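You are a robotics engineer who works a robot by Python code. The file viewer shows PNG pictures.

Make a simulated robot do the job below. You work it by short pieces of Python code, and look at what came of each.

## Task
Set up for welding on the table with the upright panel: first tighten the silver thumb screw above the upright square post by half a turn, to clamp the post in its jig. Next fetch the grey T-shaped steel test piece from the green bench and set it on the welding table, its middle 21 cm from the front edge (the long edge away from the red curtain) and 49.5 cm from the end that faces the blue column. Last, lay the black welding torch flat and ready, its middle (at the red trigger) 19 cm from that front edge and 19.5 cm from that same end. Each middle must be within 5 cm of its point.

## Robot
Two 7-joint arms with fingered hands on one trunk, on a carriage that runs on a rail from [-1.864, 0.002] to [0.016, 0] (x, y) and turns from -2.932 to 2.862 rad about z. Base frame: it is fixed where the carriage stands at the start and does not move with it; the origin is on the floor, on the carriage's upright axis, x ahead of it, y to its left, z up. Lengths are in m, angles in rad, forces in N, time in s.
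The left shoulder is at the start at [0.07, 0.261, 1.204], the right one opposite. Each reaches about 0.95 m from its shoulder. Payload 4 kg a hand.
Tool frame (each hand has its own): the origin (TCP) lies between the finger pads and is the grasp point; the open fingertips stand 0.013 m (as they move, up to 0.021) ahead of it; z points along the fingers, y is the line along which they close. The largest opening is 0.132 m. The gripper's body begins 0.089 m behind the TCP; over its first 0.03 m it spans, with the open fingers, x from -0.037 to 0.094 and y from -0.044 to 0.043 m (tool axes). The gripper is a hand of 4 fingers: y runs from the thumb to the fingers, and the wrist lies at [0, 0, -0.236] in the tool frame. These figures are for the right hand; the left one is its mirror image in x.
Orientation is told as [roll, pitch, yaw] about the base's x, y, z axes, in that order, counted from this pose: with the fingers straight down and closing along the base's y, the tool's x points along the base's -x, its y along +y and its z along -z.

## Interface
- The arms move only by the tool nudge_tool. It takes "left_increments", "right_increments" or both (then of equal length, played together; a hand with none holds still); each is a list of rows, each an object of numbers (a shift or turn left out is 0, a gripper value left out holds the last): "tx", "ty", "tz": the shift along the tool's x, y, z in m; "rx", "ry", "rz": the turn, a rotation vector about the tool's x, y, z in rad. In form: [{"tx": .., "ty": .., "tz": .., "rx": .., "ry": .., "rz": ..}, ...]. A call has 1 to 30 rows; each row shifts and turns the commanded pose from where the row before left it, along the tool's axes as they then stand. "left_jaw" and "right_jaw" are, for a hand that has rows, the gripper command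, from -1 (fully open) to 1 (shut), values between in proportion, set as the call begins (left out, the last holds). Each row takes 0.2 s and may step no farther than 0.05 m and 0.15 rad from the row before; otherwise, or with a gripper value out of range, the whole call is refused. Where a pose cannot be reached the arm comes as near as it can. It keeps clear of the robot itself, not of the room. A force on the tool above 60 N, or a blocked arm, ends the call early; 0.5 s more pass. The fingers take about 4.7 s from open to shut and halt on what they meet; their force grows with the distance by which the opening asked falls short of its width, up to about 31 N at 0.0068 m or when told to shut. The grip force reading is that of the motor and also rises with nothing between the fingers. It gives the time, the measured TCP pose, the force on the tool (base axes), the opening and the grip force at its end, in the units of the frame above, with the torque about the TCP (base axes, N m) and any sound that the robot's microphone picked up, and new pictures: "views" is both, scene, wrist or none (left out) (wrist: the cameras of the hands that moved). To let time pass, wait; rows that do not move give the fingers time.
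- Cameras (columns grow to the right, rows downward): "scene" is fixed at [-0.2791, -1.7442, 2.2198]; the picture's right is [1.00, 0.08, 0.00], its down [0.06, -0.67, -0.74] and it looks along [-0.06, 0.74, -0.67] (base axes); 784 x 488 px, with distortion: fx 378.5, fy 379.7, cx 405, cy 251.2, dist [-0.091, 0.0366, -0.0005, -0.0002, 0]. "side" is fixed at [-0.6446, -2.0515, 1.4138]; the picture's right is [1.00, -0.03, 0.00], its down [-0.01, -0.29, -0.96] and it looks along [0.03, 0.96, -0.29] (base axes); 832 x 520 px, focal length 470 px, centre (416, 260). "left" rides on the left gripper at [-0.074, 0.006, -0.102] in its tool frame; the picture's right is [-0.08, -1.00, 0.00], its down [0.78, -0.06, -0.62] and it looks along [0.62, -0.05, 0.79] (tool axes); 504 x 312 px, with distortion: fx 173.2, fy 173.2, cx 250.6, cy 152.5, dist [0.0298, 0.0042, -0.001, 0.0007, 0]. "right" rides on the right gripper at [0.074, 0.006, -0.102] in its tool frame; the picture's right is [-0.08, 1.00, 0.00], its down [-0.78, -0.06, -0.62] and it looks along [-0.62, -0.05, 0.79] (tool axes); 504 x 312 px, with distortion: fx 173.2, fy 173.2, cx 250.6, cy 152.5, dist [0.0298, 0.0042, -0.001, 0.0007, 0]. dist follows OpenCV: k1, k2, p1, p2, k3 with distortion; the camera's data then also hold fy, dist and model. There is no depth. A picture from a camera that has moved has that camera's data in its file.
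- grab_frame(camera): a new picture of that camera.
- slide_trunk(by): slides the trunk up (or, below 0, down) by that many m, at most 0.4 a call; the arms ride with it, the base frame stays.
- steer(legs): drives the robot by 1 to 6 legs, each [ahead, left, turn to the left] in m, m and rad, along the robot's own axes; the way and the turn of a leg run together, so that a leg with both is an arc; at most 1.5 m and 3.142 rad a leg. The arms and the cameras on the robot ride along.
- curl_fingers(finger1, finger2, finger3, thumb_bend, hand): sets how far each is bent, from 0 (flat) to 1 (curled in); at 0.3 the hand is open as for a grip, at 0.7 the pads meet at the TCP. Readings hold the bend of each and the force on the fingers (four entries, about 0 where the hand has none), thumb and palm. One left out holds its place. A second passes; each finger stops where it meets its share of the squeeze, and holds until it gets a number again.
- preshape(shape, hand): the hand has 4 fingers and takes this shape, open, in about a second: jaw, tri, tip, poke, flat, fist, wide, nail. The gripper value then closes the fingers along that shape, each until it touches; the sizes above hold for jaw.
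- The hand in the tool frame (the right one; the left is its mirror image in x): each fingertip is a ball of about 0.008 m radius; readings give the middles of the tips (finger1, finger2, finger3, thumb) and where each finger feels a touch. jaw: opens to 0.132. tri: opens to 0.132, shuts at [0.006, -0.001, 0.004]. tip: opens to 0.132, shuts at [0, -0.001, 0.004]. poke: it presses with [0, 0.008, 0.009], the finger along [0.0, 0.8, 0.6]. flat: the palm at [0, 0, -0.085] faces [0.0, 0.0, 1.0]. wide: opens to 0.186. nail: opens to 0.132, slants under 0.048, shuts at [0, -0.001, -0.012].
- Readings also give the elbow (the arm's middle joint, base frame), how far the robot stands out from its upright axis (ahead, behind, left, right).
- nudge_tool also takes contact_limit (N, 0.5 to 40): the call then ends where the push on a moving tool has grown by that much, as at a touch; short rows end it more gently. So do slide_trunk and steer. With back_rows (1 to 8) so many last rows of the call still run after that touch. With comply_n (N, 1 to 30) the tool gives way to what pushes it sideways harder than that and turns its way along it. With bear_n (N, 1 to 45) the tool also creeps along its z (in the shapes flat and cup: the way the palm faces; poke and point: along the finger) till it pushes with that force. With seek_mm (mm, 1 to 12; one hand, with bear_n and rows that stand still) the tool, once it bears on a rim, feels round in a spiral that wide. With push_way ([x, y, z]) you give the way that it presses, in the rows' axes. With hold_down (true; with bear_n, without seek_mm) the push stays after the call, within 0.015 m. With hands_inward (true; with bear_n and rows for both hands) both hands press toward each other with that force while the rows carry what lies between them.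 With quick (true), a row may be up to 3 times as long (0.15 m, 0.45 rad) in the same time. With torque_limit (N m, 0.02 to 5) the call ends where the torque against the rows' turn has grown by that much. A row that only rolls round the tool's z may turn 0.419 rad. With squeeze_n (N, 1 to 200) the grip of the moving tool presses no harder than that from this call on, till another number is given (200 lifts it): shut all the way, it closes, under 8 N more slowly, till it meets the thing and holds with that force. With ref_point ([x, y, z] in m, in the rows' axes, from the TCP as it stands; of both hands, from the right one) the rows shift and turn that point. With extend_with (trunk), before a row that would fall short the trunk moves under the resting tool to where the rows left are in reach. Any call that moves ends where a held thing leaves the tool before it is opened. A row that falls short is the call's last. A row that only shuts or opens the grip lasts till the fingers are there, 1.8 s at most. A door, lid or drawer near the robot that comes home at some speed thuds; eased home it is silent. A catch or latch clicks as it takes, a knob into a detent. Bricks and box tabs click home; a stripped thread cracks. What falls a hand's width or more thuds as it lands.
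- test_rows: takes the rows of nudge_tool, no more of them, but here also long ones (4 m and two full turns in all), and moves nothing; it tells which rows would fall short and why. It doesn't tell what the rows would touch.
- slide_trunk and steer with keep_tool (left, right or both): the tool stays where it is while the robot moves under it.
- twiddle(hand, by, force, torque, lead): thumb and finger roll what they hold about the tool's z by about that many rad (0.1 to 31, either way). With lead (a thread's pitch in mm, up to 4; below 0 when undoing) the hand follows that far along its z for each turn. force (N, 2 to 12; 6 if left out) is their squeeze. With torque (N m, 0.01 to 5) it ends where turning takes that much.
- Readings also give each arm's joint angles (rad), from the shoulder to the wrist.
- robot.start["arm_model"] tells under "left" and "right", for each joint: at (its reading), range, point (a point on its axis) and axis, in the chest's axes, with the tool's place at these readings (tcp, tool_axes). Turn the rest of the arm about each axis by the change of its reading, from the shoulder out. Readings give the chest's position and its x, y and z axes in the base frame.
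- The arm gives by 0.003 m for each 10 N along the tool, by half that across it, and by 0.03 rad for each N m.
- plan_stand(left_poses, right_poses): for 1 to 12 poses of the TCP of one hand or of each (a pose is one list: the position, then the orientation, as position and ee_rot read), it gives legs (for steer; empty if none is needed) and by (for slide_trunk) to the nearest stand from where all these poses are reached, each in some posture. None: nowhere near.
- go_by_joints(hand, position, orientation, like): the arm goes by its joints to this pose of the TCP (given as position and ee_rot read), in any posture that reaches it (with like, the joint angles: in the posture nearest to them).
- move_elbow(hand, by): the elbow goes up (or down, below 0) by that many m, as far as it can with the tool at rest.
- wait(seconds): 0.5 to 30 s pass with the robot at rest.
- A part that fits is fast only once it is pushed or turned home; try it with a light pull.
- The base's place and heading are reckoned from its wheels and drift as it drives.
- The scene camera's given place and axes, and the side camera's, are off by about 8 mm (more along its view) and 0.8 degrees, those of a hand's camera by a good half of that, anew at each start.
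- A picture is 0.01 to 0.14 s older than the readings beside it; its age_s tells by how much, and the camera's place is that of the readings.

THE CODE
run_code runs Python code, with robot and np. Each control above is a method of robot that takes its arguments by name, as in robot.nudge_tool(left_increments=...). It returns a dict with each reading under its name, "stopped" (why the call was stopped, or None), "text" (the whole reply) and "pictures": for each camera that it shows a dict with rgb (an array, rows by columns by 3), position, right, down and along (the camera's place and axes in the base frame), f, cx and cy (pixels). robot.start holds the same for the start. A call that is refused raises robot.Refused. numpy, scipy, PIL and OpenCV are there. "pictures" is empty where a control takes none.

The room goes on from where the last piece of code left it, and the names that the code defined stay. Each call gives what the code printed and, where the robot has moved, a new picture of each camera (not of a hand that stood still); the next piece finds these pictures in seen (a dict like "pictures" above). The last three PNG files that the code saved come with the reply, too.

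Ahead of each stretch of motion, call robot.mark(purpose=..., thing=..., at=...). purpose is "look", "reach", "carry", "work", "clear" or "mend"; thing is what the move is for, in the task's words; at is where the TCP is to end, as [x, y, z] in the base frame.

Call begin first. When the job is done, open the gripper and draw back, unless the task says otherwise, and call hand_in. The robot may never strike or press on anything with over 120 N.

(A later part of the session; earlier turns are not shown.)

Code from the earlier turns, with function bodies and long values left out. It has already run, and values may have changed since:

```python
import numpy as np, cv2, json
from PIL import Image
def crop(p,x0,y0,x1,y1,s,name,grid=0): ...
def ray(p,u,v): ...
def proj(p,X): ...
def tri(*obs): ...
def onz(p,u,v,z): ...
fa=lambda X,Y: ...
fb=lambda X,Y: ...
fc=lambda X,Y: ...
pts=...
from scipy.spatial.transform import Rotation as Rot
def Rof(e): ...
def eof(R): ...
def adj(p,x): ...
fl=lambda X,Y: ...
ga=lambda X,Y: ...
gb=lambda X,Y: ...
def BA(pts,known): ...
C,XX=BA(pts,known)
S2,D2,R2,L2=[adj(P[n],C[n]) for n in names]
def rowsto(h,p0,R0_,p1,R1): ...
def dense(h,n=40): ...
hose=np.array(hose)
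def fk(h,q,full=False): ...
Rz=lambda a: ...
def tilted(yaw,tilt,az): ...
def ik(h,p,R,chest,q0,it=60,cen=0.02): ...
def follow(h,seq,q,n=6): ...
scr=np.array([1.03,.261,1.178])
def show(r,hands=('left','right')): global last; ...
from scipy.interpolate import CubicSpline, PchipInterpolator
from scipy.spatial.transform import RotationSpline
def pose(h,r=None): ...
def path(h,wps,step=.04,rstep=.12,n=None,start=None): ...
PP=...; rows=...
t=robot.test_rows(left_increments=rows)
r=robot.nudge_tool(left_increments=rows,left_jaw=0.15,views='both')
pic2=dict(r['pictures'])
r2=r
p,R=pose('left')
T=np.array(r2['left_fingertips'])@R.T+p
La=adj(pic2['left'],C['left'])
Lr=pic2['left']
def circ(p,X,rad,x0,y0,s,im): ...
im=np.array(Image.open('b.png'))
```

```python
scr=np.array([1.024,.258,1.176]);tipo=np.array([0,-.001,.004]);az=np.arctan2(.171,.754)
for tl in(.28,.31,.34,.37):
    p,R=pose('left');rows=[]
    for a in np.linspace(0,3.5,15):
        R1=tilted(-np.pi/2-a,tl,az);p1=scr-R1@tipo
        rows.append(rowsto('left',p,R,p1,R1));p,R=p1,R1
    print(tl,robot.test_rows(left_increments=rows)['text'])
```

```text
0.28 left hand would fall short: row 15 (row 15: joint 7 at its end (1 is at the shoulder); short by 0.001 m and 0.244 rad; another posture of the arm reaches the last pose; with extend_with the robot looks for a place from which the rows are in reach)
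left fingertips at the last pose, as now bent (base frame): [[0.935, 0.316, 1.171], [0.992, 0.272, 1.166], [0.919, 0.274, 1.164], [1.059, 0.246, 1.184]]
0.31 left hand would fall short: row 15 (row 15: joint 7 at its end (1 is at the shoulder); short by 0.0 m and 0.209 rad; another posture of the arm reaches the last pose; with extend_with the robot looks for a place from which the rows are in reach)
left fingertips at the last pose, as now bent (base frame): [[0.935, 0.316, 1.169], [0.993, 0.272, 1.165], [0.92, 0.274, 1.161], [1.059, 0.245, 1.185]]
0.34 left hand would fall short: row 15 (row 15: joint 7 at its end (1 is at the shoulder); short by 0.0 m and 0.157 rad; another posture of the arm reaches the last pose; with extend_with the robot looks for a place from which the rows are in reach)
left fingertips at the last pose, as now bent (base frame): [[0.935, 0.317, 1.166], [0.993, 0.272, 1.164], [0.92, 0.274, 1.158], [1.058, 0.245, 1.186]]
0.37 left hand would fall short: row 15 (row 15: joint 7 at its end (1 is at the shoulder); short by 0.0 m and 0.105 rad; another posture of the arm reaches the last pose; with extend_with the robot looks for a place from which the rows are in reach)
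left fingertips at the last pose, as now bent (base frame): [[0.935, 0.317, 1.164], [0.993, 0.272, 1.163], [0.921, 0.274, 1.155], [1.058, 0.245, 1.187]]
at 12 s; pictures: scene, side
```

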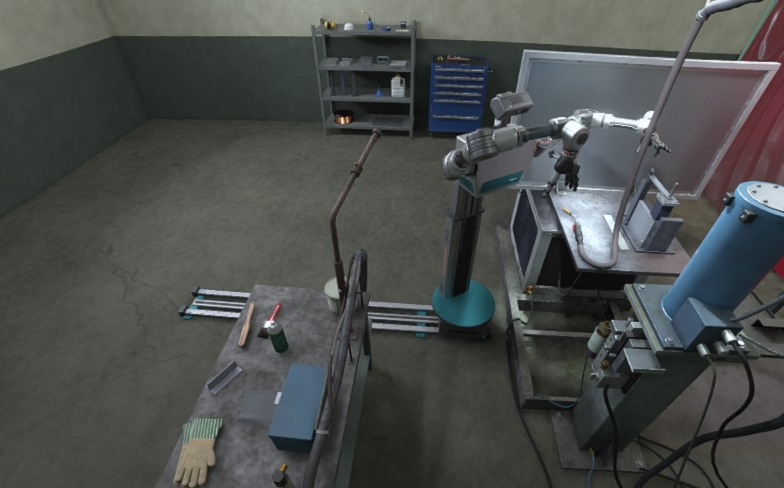

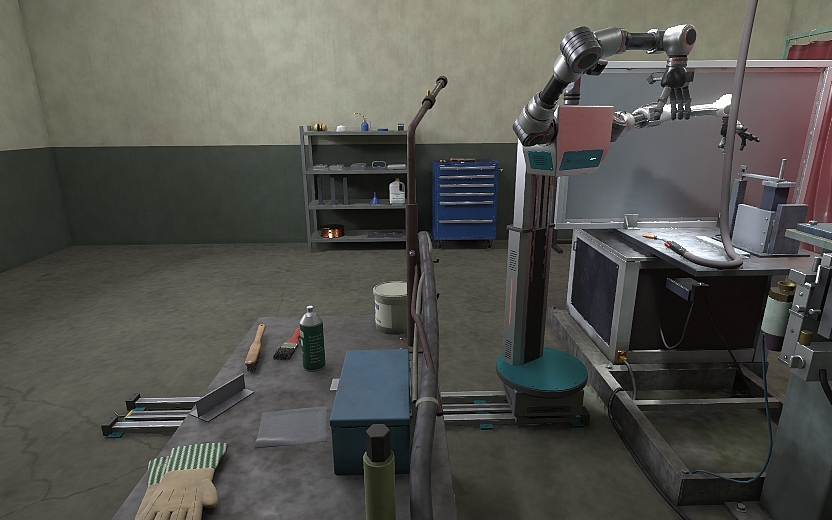

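```python
tl=.30
R1=tilted(-np.pi/2,tl,az);p1=scr-R1@tipo
rows,PP,RR=path('left',[(p1+[-.007,.001,.034],tilted(-np.pi/2,.32,az)),(p1,R1)],step=.018)
robot.mark(purpose='reach',thing='silver thumb screw',at=p1.tolist())
r=robot.nudge_tool(left_increments=rows,left_jaw=0.5,views='both');show(r,['left']);print(p1,r['left_fingertips'])
pic3=dict(r['pictures']);r3=r
pic3['side']=robot.grab_frame(camera='side')['pictures']['side']
crop(pic3['left'],190,80,330,200,8,'a.png',10)
crop(pic3['side'],715,135,785,195,14,'b.png',10)
p,R=pose('left');T=np.array(r['left_fingertips'])@R.T+p
print(T.round(4),proj(pic3['left'],T).round(1),proj(D2,T).round(1))
print(proj(pic3['left'],[[1.024,.2403,1.185],[1.024,.2768,1.185]]))
```

```text
t 13.9 stopped None base [0.0122, -0.0004, -0.984] chest [0.014, 0.0004, 1.3749]
left {'position': [1.0246, 0.2576, 1.1795], 'ee_rot': [0.292, 0.063, -1.566], 'force': [-0.1, -0.2, -0.7], 'wrist_torque': [0.02, 0.02, 0.03], 'finger_gap': 0.0332, 'grasp_force': 0.1, 'finger forces': [0.0, 0.1, 0.0, 0.0, 0.0, 0.0], 'joint angles': [1.08, 1.421, -0.775, 0.705, 1.162, -1.442, 0.215], 'elbow': [0.6185, 0.222, 1.3582]}
[1.02380472 0.25772892 1.18010955] [[-0.0229, 0.1005, -0.0119], [0.0003, 0.0236, 0.0046], [0.0231, 0.1002, -0.0105], [0.0, -0.0258, 0.0028]]
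[[1.1175 0.2327 1.2183]
 [1.0485 0.2579 1.1819]
 [1.1174 0.2787 1.2198]
 [1.0007 0.2581 1.1694]] [[ 68.5 112.5]
 [219.7 140.9]
 [108.7 172.1]
 [286.9 146.2]] [[766.7 157.9]
 [747.6 165.2]
 [759.8 156.9]
 [737.5 167.9]]
[[252.2350936  130.39290508]
 [248.91989589 170.02956099]]
at 14 s; pictures: scene, left, side, a.png, b.png
```

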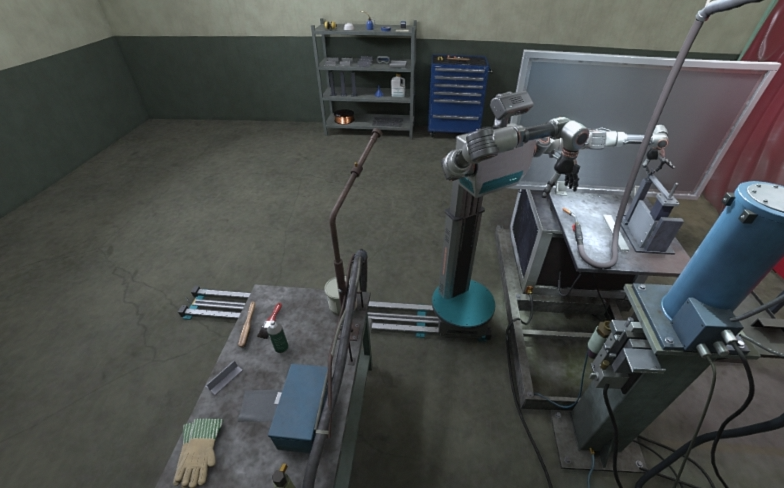

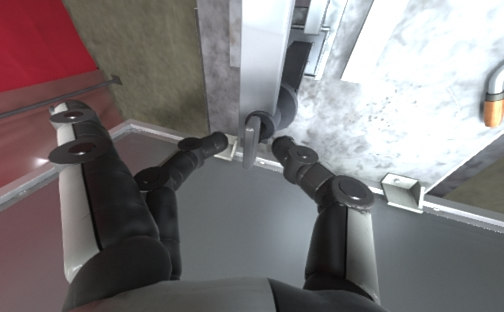

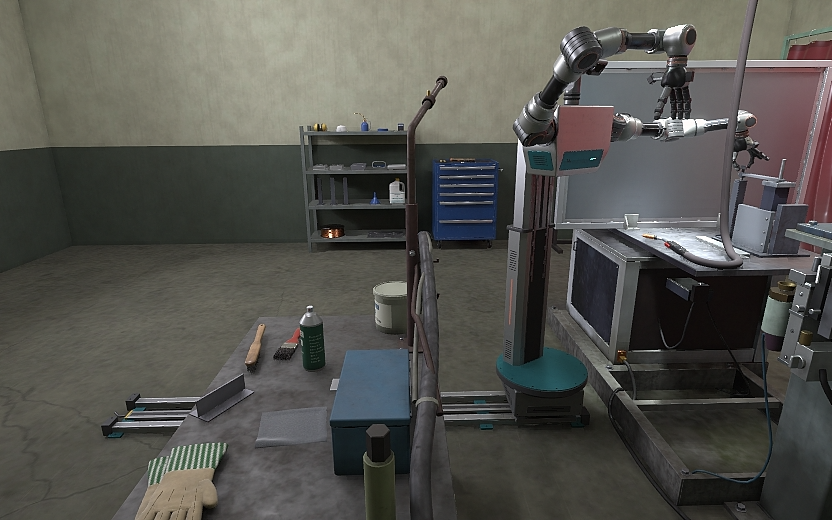

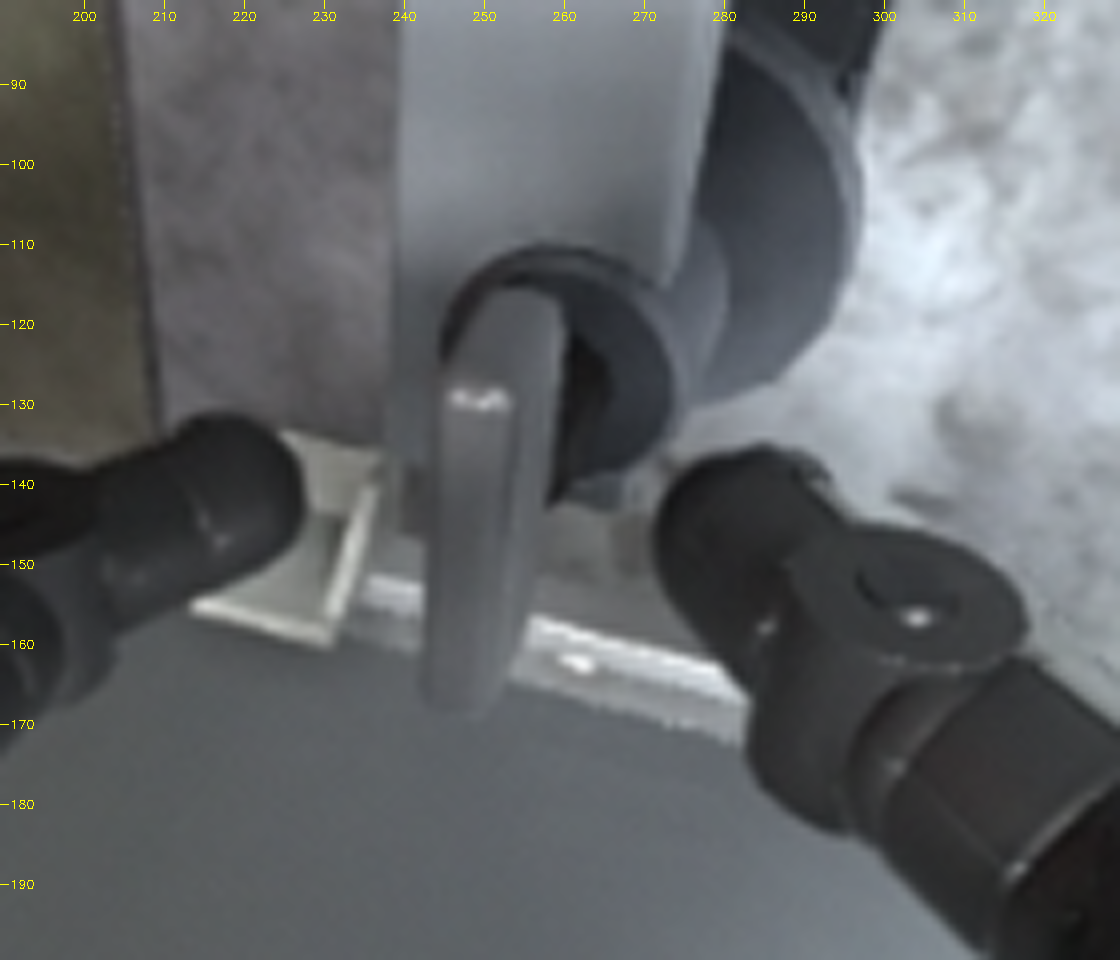

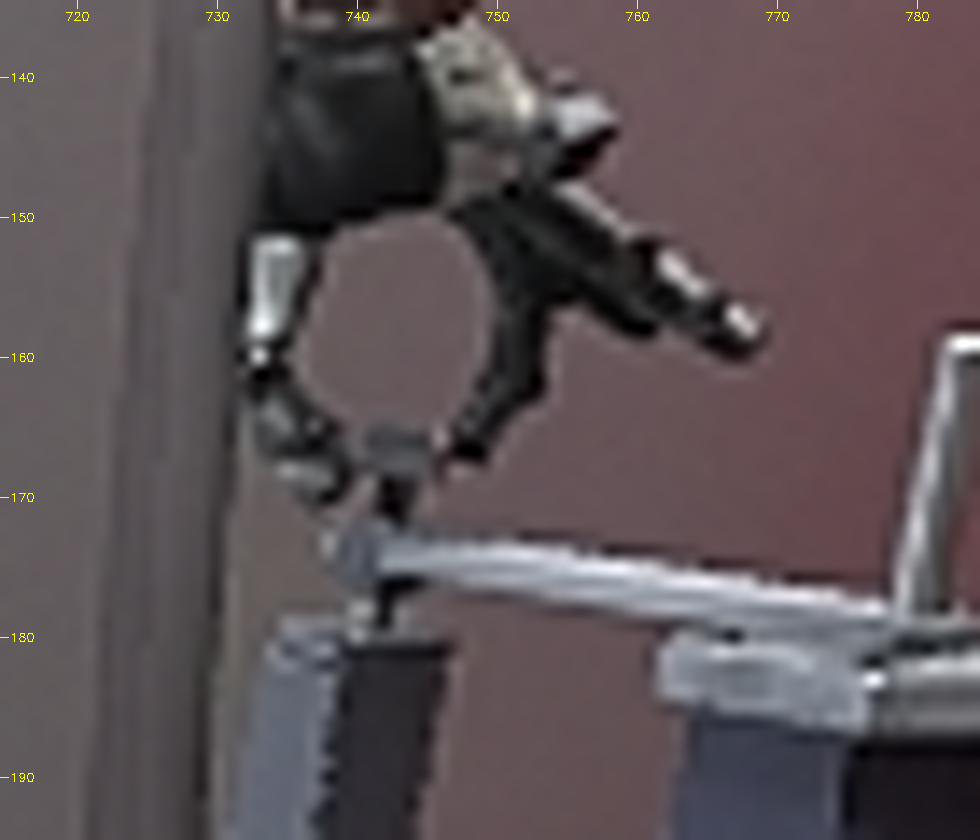

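```python
a=tri((pic2['left'],233.2,58.5),(pic3['left'],249.5,129.3));b=tri((pic2['left'],233,95.5),(pic3['left'],246.5,169));c=tri((pic2['left'],238,52.7),(pic3['left'],254.5,115.5));print(a,b,c)
scr=np.array([1.0245,.2575,1.177])
p1=scr-R1@tipo;p,R=pose('left')
rows=[rowsto('left',p,R,p1,R)]+[{'tx':0.}]*6
robot.mark(purpose='reach',thing='silver thumb screw',at=p1.tolist())
r=robot.nudge_tool(left_increments=rows,left_jaw=1,views='wrist');show(r,['left']);print(r['text'])
pic4=dict(r['pictures']);r4=r
crop(pic4['left'],190,80,330,200,8,'a.png',10)
```

```text
(array([1.0264, 0.2424, 1.1806]), [0.0007, 0.0007]) (array([1.0261, 0.2786, 1.1825]), [0.0006, 0.0006]) (array([1.0279, 0.2406, 1.1658]), [0.0002, 0.0002])
t 16.4 stopped None base [0.0122, -0.0004, -0.984] chest [0.0134, -0.0001, 1.3749]
left {'position': [1.0252, 0.2585, 1.1805], 'ee_rot': [0.29, 0.063, -1.566], 'force': [-1.3, -0.6, 0.8], 'wrist_torque': [0.03, 0.08, -0.04], 'finger_gap': 0.0058, 'grasp_force': 30.5, 'finger forces': [0.1, 27.0, 0.1, 0.1, 28.0, 0.0], 'joint angles': [1.093, 1.417, -0.775, 0.7, 1.154, -1.45, 0.209], 'elbow': [0.6182, 0.2241, 1.3564]}
time: 16.4
left_position: [1.0252, 0.2585, 1.1805]
left_ee_rot: [0.29, 0.063, -1.566]
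left_force: [-1.3, -0.6, 0.8]
left_mean force: [0.12, 0.16, 0.16]
left_wrist_torque: [0.03, 0.08, -0.04]
left_finger_gap: 0.0058
left_grasp_force: 30.5
left_shape: tip
left_bend: [0.22, 0.7, 0.17, 0.68]
left_finger forces: [0.1, 27.0, 0.1, 0.1, 28.0, 0.0]
left_fingertips: [[-0.0231, 0.082, 0.0019], [0.0001, 0.0071, 0.0049], [0.0234, 0.0884, -0.0009], [-0.0003, -0.011, 0.0015]]
left_touch: [-, [0.0002, 0.0029, 0.0027], -, [-0.0007, -0.0053, 0.0055]]
left_joint angles: [1.093, 1.417, -0.775, 0.7, 1.154, -1.45, 0.209]
left_elbow: [0.6182, 0.2241, 1.3564]
right_position: [0.2441, -0.4263, 1.4188]
right_ee_rot: [0.001, 0.001, -0.986]
right_force: [0.5, 0.6, 0.6]
right_mean force: [0.25, 0.06, 0.06]
right_wrist_torque: [-0.03, -0.01, -0.01]
right_finger_gap: 0.1322
right_grasp_force: 0.1
right_shape: jaw
right_bend: [0.3, 0.3, 0.3, 0.3]
right_finger forces: [0.0, 0.1, 0.0, 0.1, 0.0, 0.1]
right_fingertips: [[0.0222, 0.0739, 0.0056], [-0.0005, 0.0743, 0.0048], [-0.0232, 0.0741, 0.0045], [-0.0005, -0.0748, 0.0041]]
right_joint angles: [2.311, 0.333, -1.646, 1.742, 2.286, -1.623, -0.169]
right_elbow: [-0.0937, -0.4782, 1.6168]
left joints allow a turn about the tool's z of: [3.142, -2.793]
trunk travel left (down, up): [-0.852, 0.088]
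robot x, y, heading: [0.0122, -0.0004, -0.984]
stands out: [0.523, 1.259, 1.081, 1.804]
chest position: [0.0134, -0.0001, 1.3749]
chest axes: [[0.5538, -0.8327, -0.0002], [0.8327, 0.5538, -0.0006], [0.0006, 0.0002, 1.0]]
at 16 s; pictures: scene, left, side, a.png
```

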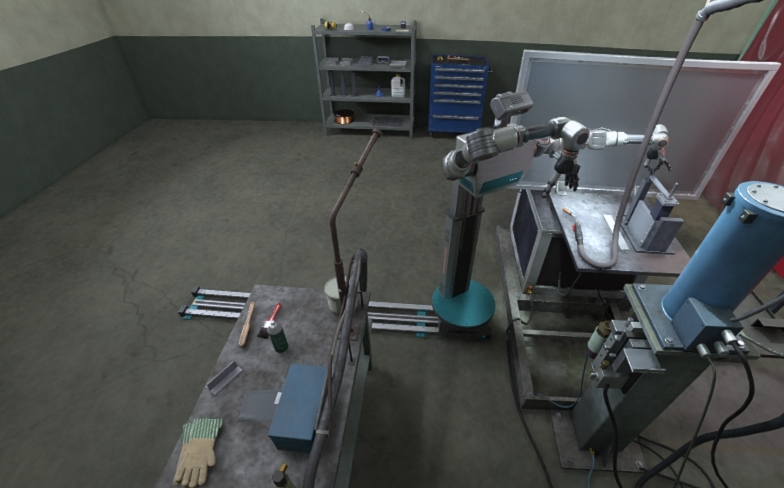

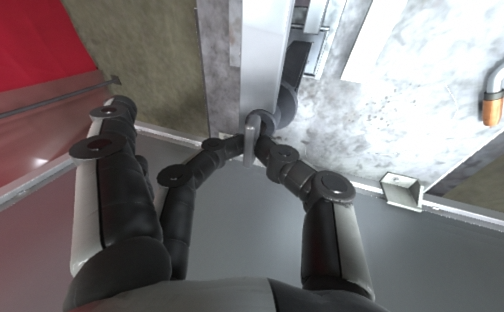

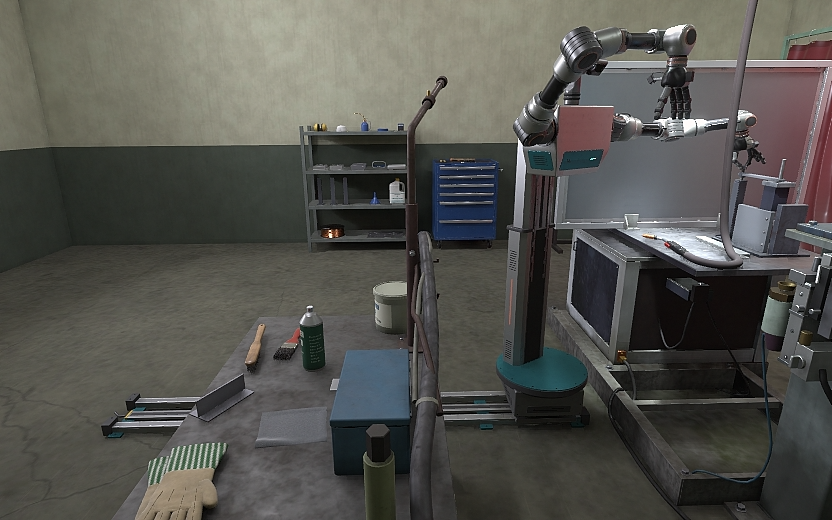

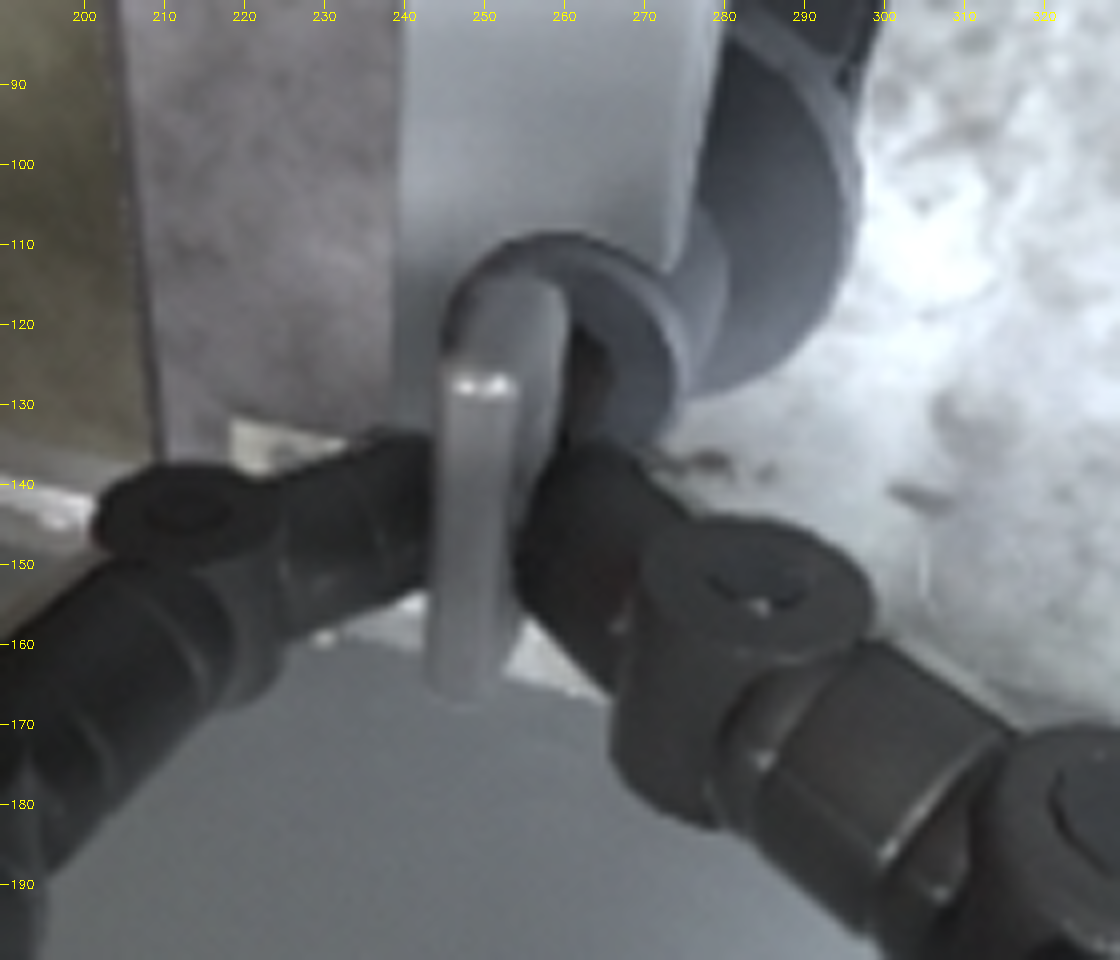

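```python
robot.mark(purpose='work',thing='silver thumb screw',at=p1.tolist())
ref=[0,-.0012,.004]
r=robot.nudge_tool(left_increments=[{'rz':.06}]+[{'rz':.12}]*7,ref_point=ref,torque_limit=1.0,views='wrist');show(r,['left']);print(r['left_fingertips'],r.get('left_touch'))
pic5=dict(r['pictures']);r5=r
crop(pic5['left'],190,80,330,200,8,'a.png',10)
def pad(ang,z=1.183,c=None):
    c=scr if c is None else c
    d=np.array([np.sin(ang),np.cos(ang),0])*.018
    return np.array([[c[0],c[1],z]-d,[c[0],c[1],z]+d])
print(proj(pic5['left'],pad(.9)))
print(r['text'][-400:])
```

```text
t 18.5 stopped None base [0.0123, -0.0004, -0.984] chest [0.0152, -0.001, 1.3752]
left {'position': [1.0275, 0.2571, 1.1798], 'ee_rot': [0.141, 0.273, -2.45], 'force': [5.8, 0.2, -0.4], 'wrist_torque': [-0.12, 0.02, 0.07], 'finger_gap': 0.005, 'grasp_force': 30.6, 'finger forces': [0.1, 30.6, 0.1, 0.1, 26.0, 0.0], 'joint angles': [1.072, 1.436, -0.791, 0.735, 1.183, -1.433, -0.661], 'elbow': [0.6166, 0.2281, 1.3602]}
[[-0.0239, 0.081, 0.003], [0.0001, 0.0071, 0.0049], [0.0227, 0.0783, 0.0048], [-0.0003, -0.011, 0.0015]] [None, [-0.0015, 0.0044, 0.0036], None, [0.0005, -0.0044, 0.0029]]
[[253.45462545 130.29849582]
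 [250.30830628 162.03290583]]
 1.742, 2.286, -1.623, -0.169]
right_elbow: [-0.0937, -0.4782, 1.6168]
left joints allow a turn about the tool's z of: [2.269, -3.665]
trunk travel left (down, up): [-0.852, 0.088]
robot x, y, heading: [0.0123, -0.0004, -0.984]
stands out: [0.524, 1.259, 1.024, 1.805]
chest position: [0.0152, -0.001, 1.3752]
chest axes: [[0.5536, -0.8328, -0.0003], [0.8327, 0.5536, -0.0012], [0.0011, 0.0004, 1.0]]
at 19 s; pictures: scene, left, side, a.png
```

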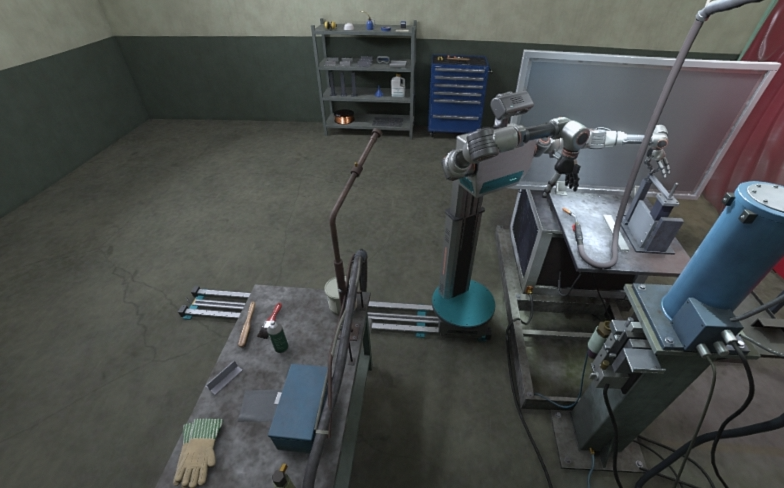

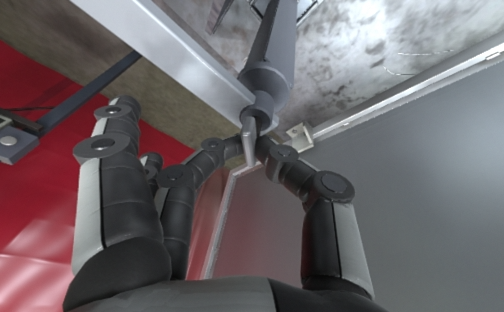

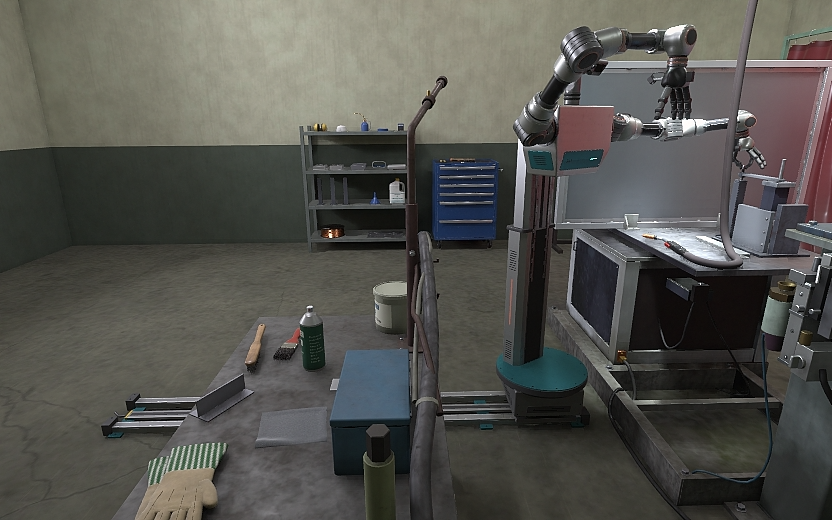

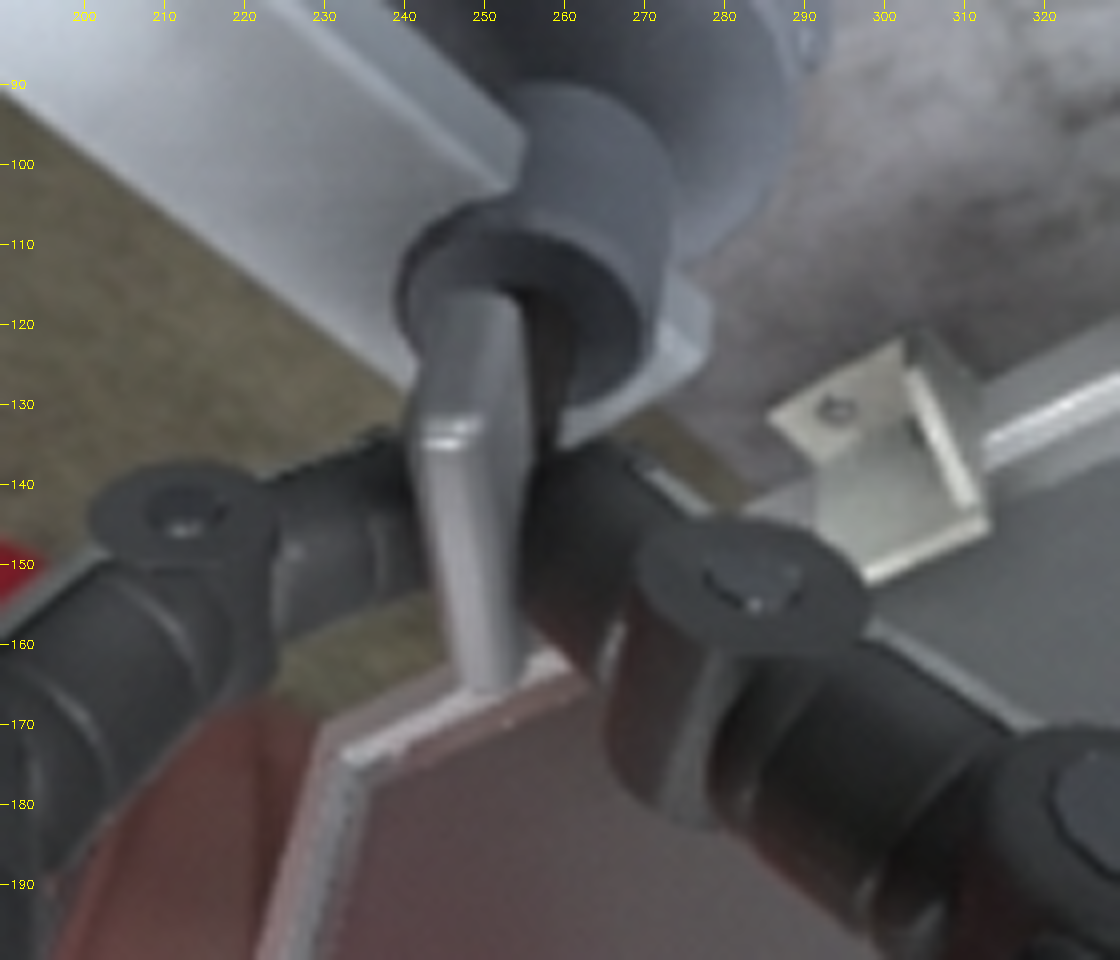

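```python
def padang(L,u0,v0,u1,v1,z=1.183):
    a=onz(L,u0,v0,z);b=onz(L,u1,v1,z);return (a+b)/2,np.linalg.norm(b-a),np.arctan2(b[0]-a[0],b[1]-a[1])%(2*np.pi)
print(padang(pic4['left'],249.7,127.5,246.7,167),padang(pic5['left'],245.3,134,250,166))
N=21;w=np.ones(N);w[[0,-1]]=.5;s=np.r_[0,np.cumsum(w)]/w.sum()
Q=[]
for u in s:
    Rr=tilted(-np.pi/2-.9-u*2.4,.30+.06*u,az);c=scr+np.array([.002,0,0])*min(1,u*4)+np.array([0,0,-.0008])*u
    Q.append((c-Rr@np.array(ref),Rr))
rows=[rowsto('left',*Q[i],*Q[i+1]) for i in range(N)]
t=robot.test_rows(left_increments=rows);print(t['text'])
if t['text'].startswith('every'):
    r=robot.nudge_tool(left_increments=rows,torque_limit=0.8,views='wrist');show(r,['left']);print(r['left_fingertips'],r.get('left_touch'))
    pic6=dict(r['pictures']);r6=r
    crop(pic6['left'],190,80,330,200,8,'a.png',10)
    print(proj(pic6['left'],pad(np.pi)));print(r['text'][-500:])
```

```text
(array([1.02605, 0.2596 , 1.183  ]), np.float64(0.036800135869314424), np.float64(0.0027173846157761616)) (array([1.0301, 0.2588, 1.183 ]), np.float64(0.03776612238501589), np.float64(0.7666737602231002))
every row is in reach
left fingertips at the last pose, as now bent (base frame): [[0.953, 0.296, 1.153], [1.018, 0.26, 1.172], [0.95, 0.25, 1.147], [1.035, 0.257, 1.181]]
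t 23.0 stopped None base [0.0122, -0.0004, -0.984] chest [0.0123, -0.002, 1.3759]
left {'position': [1.0213, 0.2535, 1.1804], 'ee_rot': [-0.321, -0.118, 1.433], 'force': [-4.5, -8.8, -0.6], 'wrist_torque': [-0.15, 0.5, 0.17], 'finger_gap': 0.0036, 'grasp_force': 31.6, 'finger forces': [0.1, 38.0, 0.1, 0.1, 33.4, 0.0], 'joint angles': [0.932, 1.536, -0.826, 0.897, 1.312, -1.347, -2.953], 'elbow': [0.6013, 0.2575, 1.3677]}
[[-0.0239, 0.081, 0.003], [0.0, 0.0078, 0.0046], [0.0227, 0.0783, 0.0048], [-0.0005, -0.0143, 0.0046]] [None, [-0.0004, 0.0054, 0.0123], None, [0.0007, -0.0087, 0.0024]]
[[254.44348111 118.97109355]
 [258.16883138 163.01752449]]
8], [-0.0232, 0.0741, 0.0045], [-0.0005, -0.0748, 0.0041]]
right_joint angles: [2.311, 0.333, -1.646, 1.742, 2.286, -1.623, -0.169]
right_elbow: [-0.0937, -0.4782, 1.6168]
left joints allow a turn about the tool's z of: [0.0, -5.934]
trunk travel left (down, up): [-0.852, 0.088]
robot x, y, heading: [0.0122, -0.0004, -0.984]
stands out: [0.524, 1.259, 1.016, 1.804]
chest position: [0.0123, -0.002, 1.3759]
chest axes: [[0.5538, -0.8327, -0.0008], [0.8327, 0.5538, 0.0014], [-0.0007, -0.0014, 1.0]]
at 23 s; pictures: scene, left, side, a.png
```

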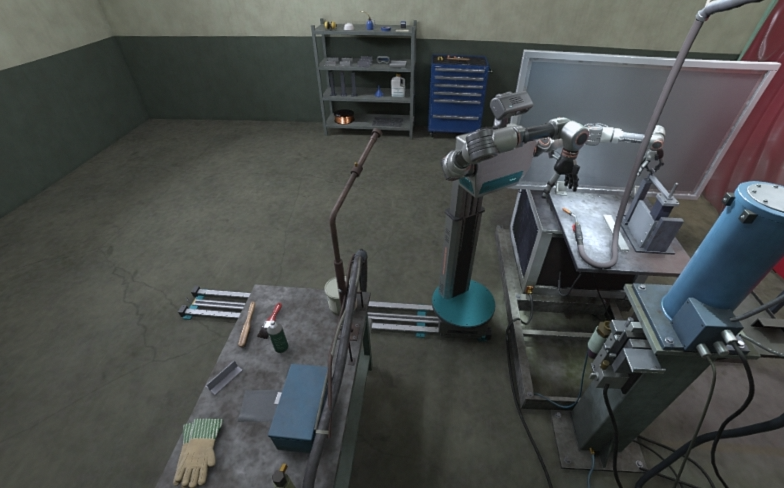

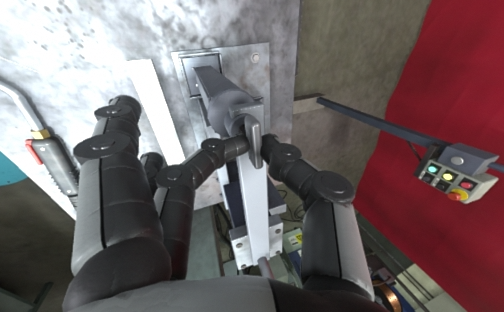

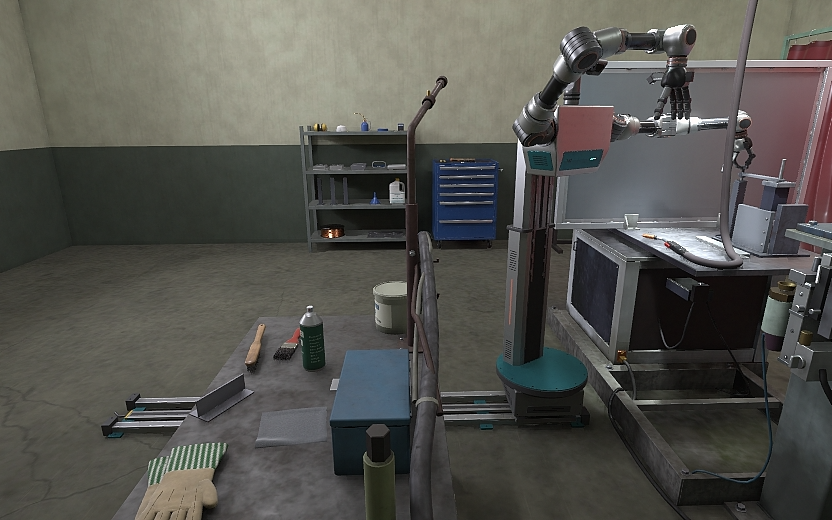

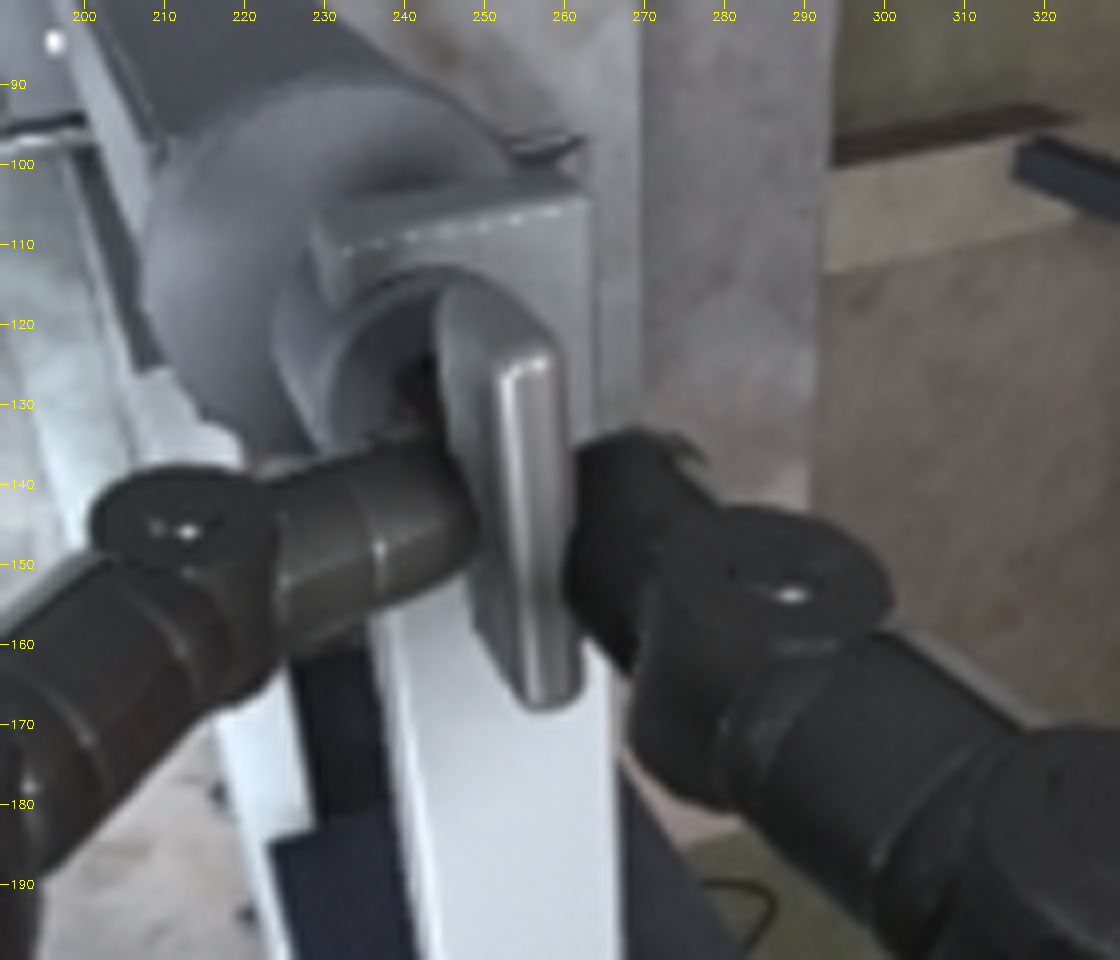

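```python
print(padang(pic6['left'],255,125,258,168))
robot.mark(purpose='clear',thing='silver thumb screw',at=[.64,.17,1.31])
pc,Rc=Q[-1]
rows,PP,RR=path('left',[(pc+[-.004,0,.03],Rc),(pc+[-.02,.003,.06],Rc@Rz(-.06))],step=.02,start=(pc,Rc))
r=robot.nudge_tool(left_increments=[{'tx':0.}]+rows,left_jaw=0.35,views='wrist');show(r,['left'])
pic7=dict(r['pictures'])
crop(pic7['left'],190,40,330,160,8,'a.png',10);print(proj(pic7['left'],pad(np.pi)))
print('arch',tri((S2,360,253),(D2,424,234)),'bucket',tri((S2,324,287),(D2,372.5,289)))
```

```text
(array([1.02425, 0.253  , 1.183  ]), np.float64(0.0364034339039602), np.float64(3.1553280534818104))
t 27.3 stopped None base [0.0122, -0.0004, -0.984] chest [0.0129, 0.0004, 1.3754]
left {'position': [1.0054, 0.2625, 1.2404], 'ee_rot': [-0.343, -0.115, 1.488], 'force': [-0.4, 0.4, 0.1], 'wrist_torque': [-0.03, 0.01, -0.03], 'finger_gap': 0.0435, 'grasp_force': 0.0, 'finger forces': [0.1, 0.2, 0.1, 0.0, 0.0, 0.1], 'joint angles': [0.965, 1.627, -0.785, 1.035, 1.295, -1.447, -2.848], 'elbow': [0.5886, 0.2792, 1.3927]}
[[249.15269601 103.6791947 ]
 [250.58411807 136.43652601]]
arch (array([-0.5774, -0.4361,  1.0248]), [0.0002, 0.0002]) bucket (array([-0.76  , -0.5037,  0.8462]), [0.0006, 0.0006])
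at 27 s; pictures: scene, left, side, a.png
```

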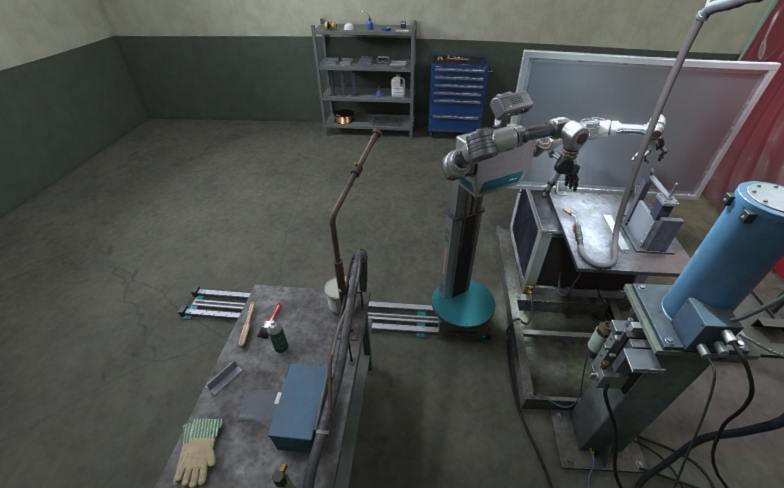

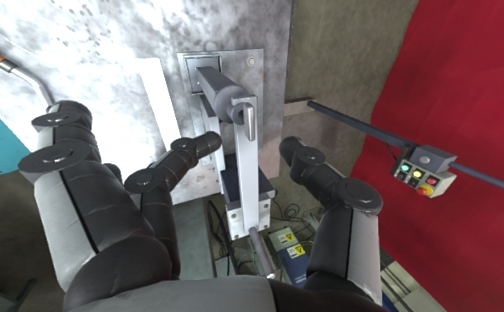

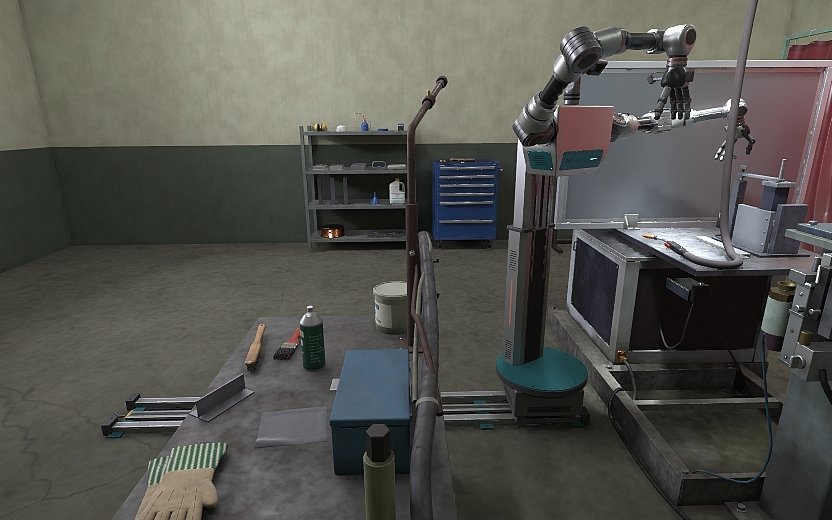

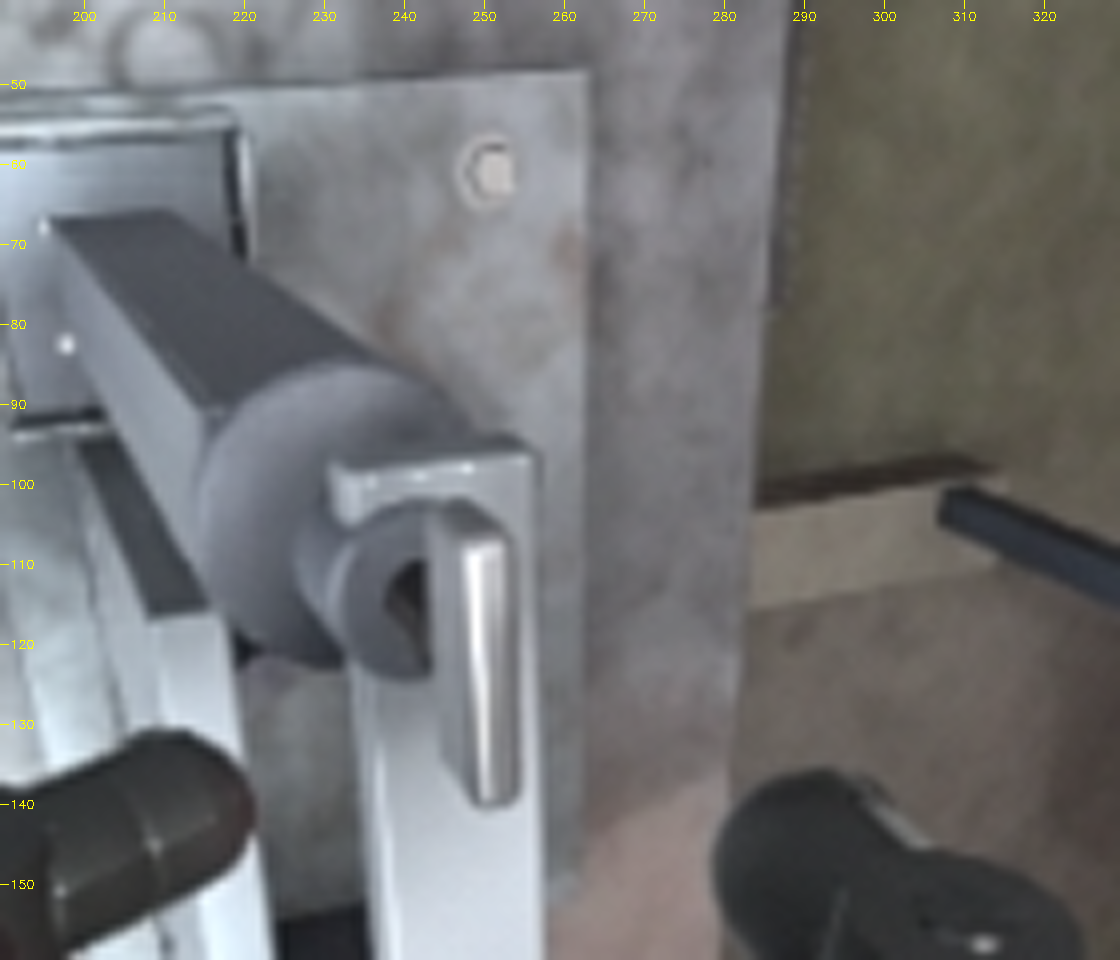

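```python
print(padang(pic7['left'],250,106.5,251.2,140.3))
rows,PP,RR=path('left',[([.87,.285,1.295],tilted(1.5,.33,az)),([.66,.19,1.32],tilted(1.45,.15,az))])
t=robot.test_rows(left_increments=rows);print(t['text'])
if t['text'].startswith('every'):
    robot.mark(purpose='clear',thing='silver thumb screw',at=[.66,.19,1.32])
    r=robot.nudge_tool(left_increments=rows,left_jaw=-1);show(r)
```

```text
(array([1.02515, 0.25355, 1.183  ]), np.float64(0.03810118108405568), np.float64(3.1494665066138987))
every row is in reach
left fingertips at the last pose, as now bent (base frame): [[0.559, 0.224, 1.317], [0.631, 0.193, 1.309], [0.554, 0.179, 1.314], [0.69, 0.186, 1.32]]
t 30.3 stopped None base [0.0122, -0.0004, -0.984] chest [0.0137, -0.0003, 1.3746]
left {'position': [0.6593, 0.1894, 1.3181], 'ee_rot': [-0.146, -0.046, 1.454], 'force': [0.2, 0.5, -0.1], 'wrist_torque': [0.01, -0.02, 0.01], 'finger_gap': 0.1311, 'grasp_force': 0.0, 'finger forces': [0.0, 0.0, 0.0, 0.0, 0.0, 0.1], 'joint angles': [1.114, 2.372, -0.836, 2.293, 1.936, -1.592, -2.224], 'elbow': [0.3772, 0.4217, 1.5013]}
right {'position': [0.244, -0.4263, 1.4196], 'ee_rot': [0.0, -0.001, -0.985], 'force': [0.0, -0.4, -0.1], 'wrist_torque': [0.01, -0.02, 0.0], 'finger_gap': 0.1322, 'grasp_force': 0.2, 'finger forces': [0.0, 0.1, 0.0, 0.0, 0.0, 0.0], 'joint angles': [2.311, 0.333, -1.646, 1.74, 2.286, -1.625, -0.169], 'elbow': [-0.0937, -0.4782, 1.6168]}
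at 30 s; pictures: scene, left, side
```

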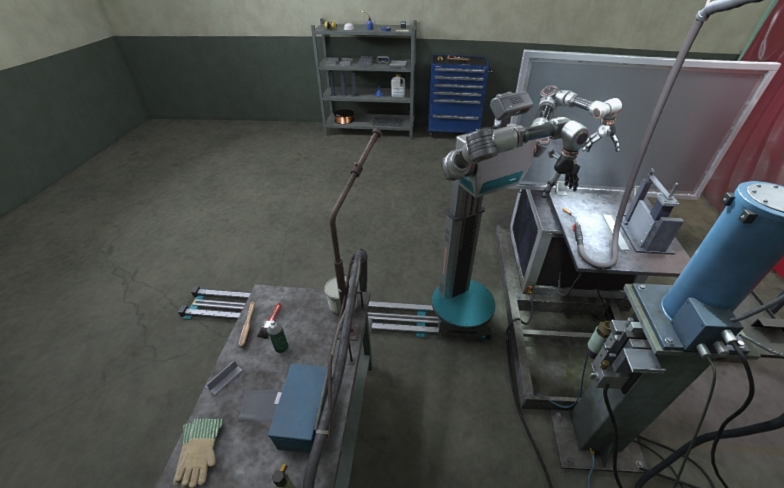

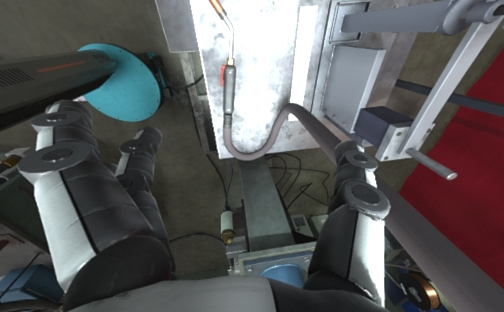

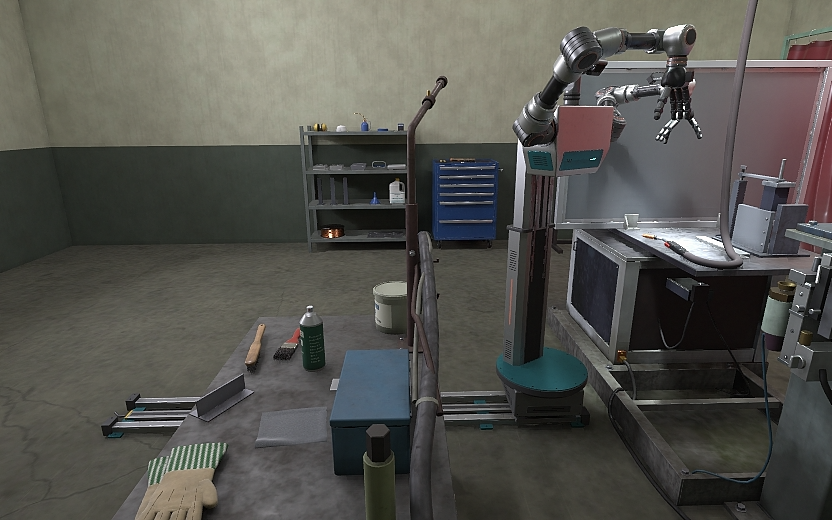

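```python
pic8=dict(seen)
for k,z in(('T_top_far',.752),('T_top_near',.752),('T_r_far',.703),('T_r_near',.703)):
    print(k,[onz(adj(p,C[p['name']]),u,v,z) for p,u,v in pts[k]])
print('T_l_near',onz(D2,*gb(238,496)[1:],.703))
def line(a,b,n=30): return np.linspace(a,b,n)
OBS={'pipe':(np.r_[line([-.502,-.252,1.546],[-.621,-.641,1.394]),line([-.621,-.641,1.394],[-.621,-.641,.7])],.02),
'arch':(np.r_[line([-.577,-.436,1.025],[-.6,-.9,.95]),line([-.577,-.436,1.025],[-.56,-.33,.9]),line([-.56,-.33,.9],[-.56,-.3,.5])],.03),
'panel':(np.concatenate([line([x,.585,.8],[x,.585,1.69]) for x in np.arange(.223,1.3,.04)]),.015),
'hose':(np.r_[dense(hose[1:13],5),line([.813,.074,1.275],[.8,.08,2.])],.017),
'can':(line([-.924,-.774,.7],[-.924,-.774,.87]),.035),'bucket':(line([-.69,-.5,.7],[-.69,-.5,.8]),.08)}
def clear(h,q,chest,only=None):
    pt,Rt,ps,ax=fk(h,q,True);cp,hd=chest;Rc=Rz(hd)
    parts=[(line(ps[1],ps[3],8),.07),(line(ps[3],ps[5],8),.06),(ps[3:4],.085),(ps[5:6],.09),(line(ps[5],pt-Rt[:,2]*.06,6),.09)]
    return {k:round(min((np.linalg.norm((a@Rc.T+cp)[:,None]-o[None],axis=2).min()-ra-ro) for a,ra in parts),3) for k,(o,ro) in OBS.items()}
def sweep(states,qs):
    out={}
    for a,b in zip(states[:-1],states[1:]):
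        for x,hd,z in np.linspace(a,b,25):
            for h,q in qs.items():
                for k,v in clear(h,q,(np.array([x,0,z]),hd)).items(): out[h,k]=min(out.get((h,k),9),v)
    return {k:float(v) for k,v in out.items() if v<.25}
qs={h:last[h+'_joint angles'] for h in('left','right')}
zc=1.045
print(sweep([(.012,-.984,1.375),(.012,-.984,zc)],qs))
print(sweep([(.012,-.984,zc),(-1.25,-.1,zc)],qs))
print(sweep([(.012,-.984,zc),(-1.27,.1,zc)],qs))
print(sweep([(.012,-.984,zc),(-.85,-.1,zc),(-1.27,-.1,zc)],qs))
```

```text
T_top_far [array([-1.0926, -0.8963,  0.752 ]), array([-1.0936, -0.8939,  0.752 ])]
T_top_near [array([-1.1686, -1.0204,  0.752 ]), array([-1.1656, -1.0296,  0.752 ])]
T_r_far [array([-1.0654, -0.9073,  0.703 ]), array([-1.0662, -0.9076,  0.703 ])]
T_r_near [array([-1.14  , -1.0384,  0.703 ]), array([-1.1398, -1.0361,  0.703 ])]
T_l_near [-1.1996 -1.0039  0.703 ]
{('left', 'panel'): 0.066, ('left', 'hose'): 0.091}
{('left', 'panel'): 0.038, ('left', 'hose'): 0.112, ('right', 'pipe'): 0.057, ('right', 'arch'): 0.048, ('right', 'bucket'): 0.193}
{('left', 'panel'): 0.035, ('left', 'hose'): 0.112, ('right', 'pipe'): 0.068, ('right', 'arch'): 0.044, ('right', 'bucket'): 0.189}
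{('left', 'panel'): 0.028, ('left', 'hose'): 0.112, ('right', 'pipe'): 0.087, ('right', 'arch'): 0.042, ('right', 'bucket'): 0.186}
at 30 s; pictures: none, as the robot has not moved
```

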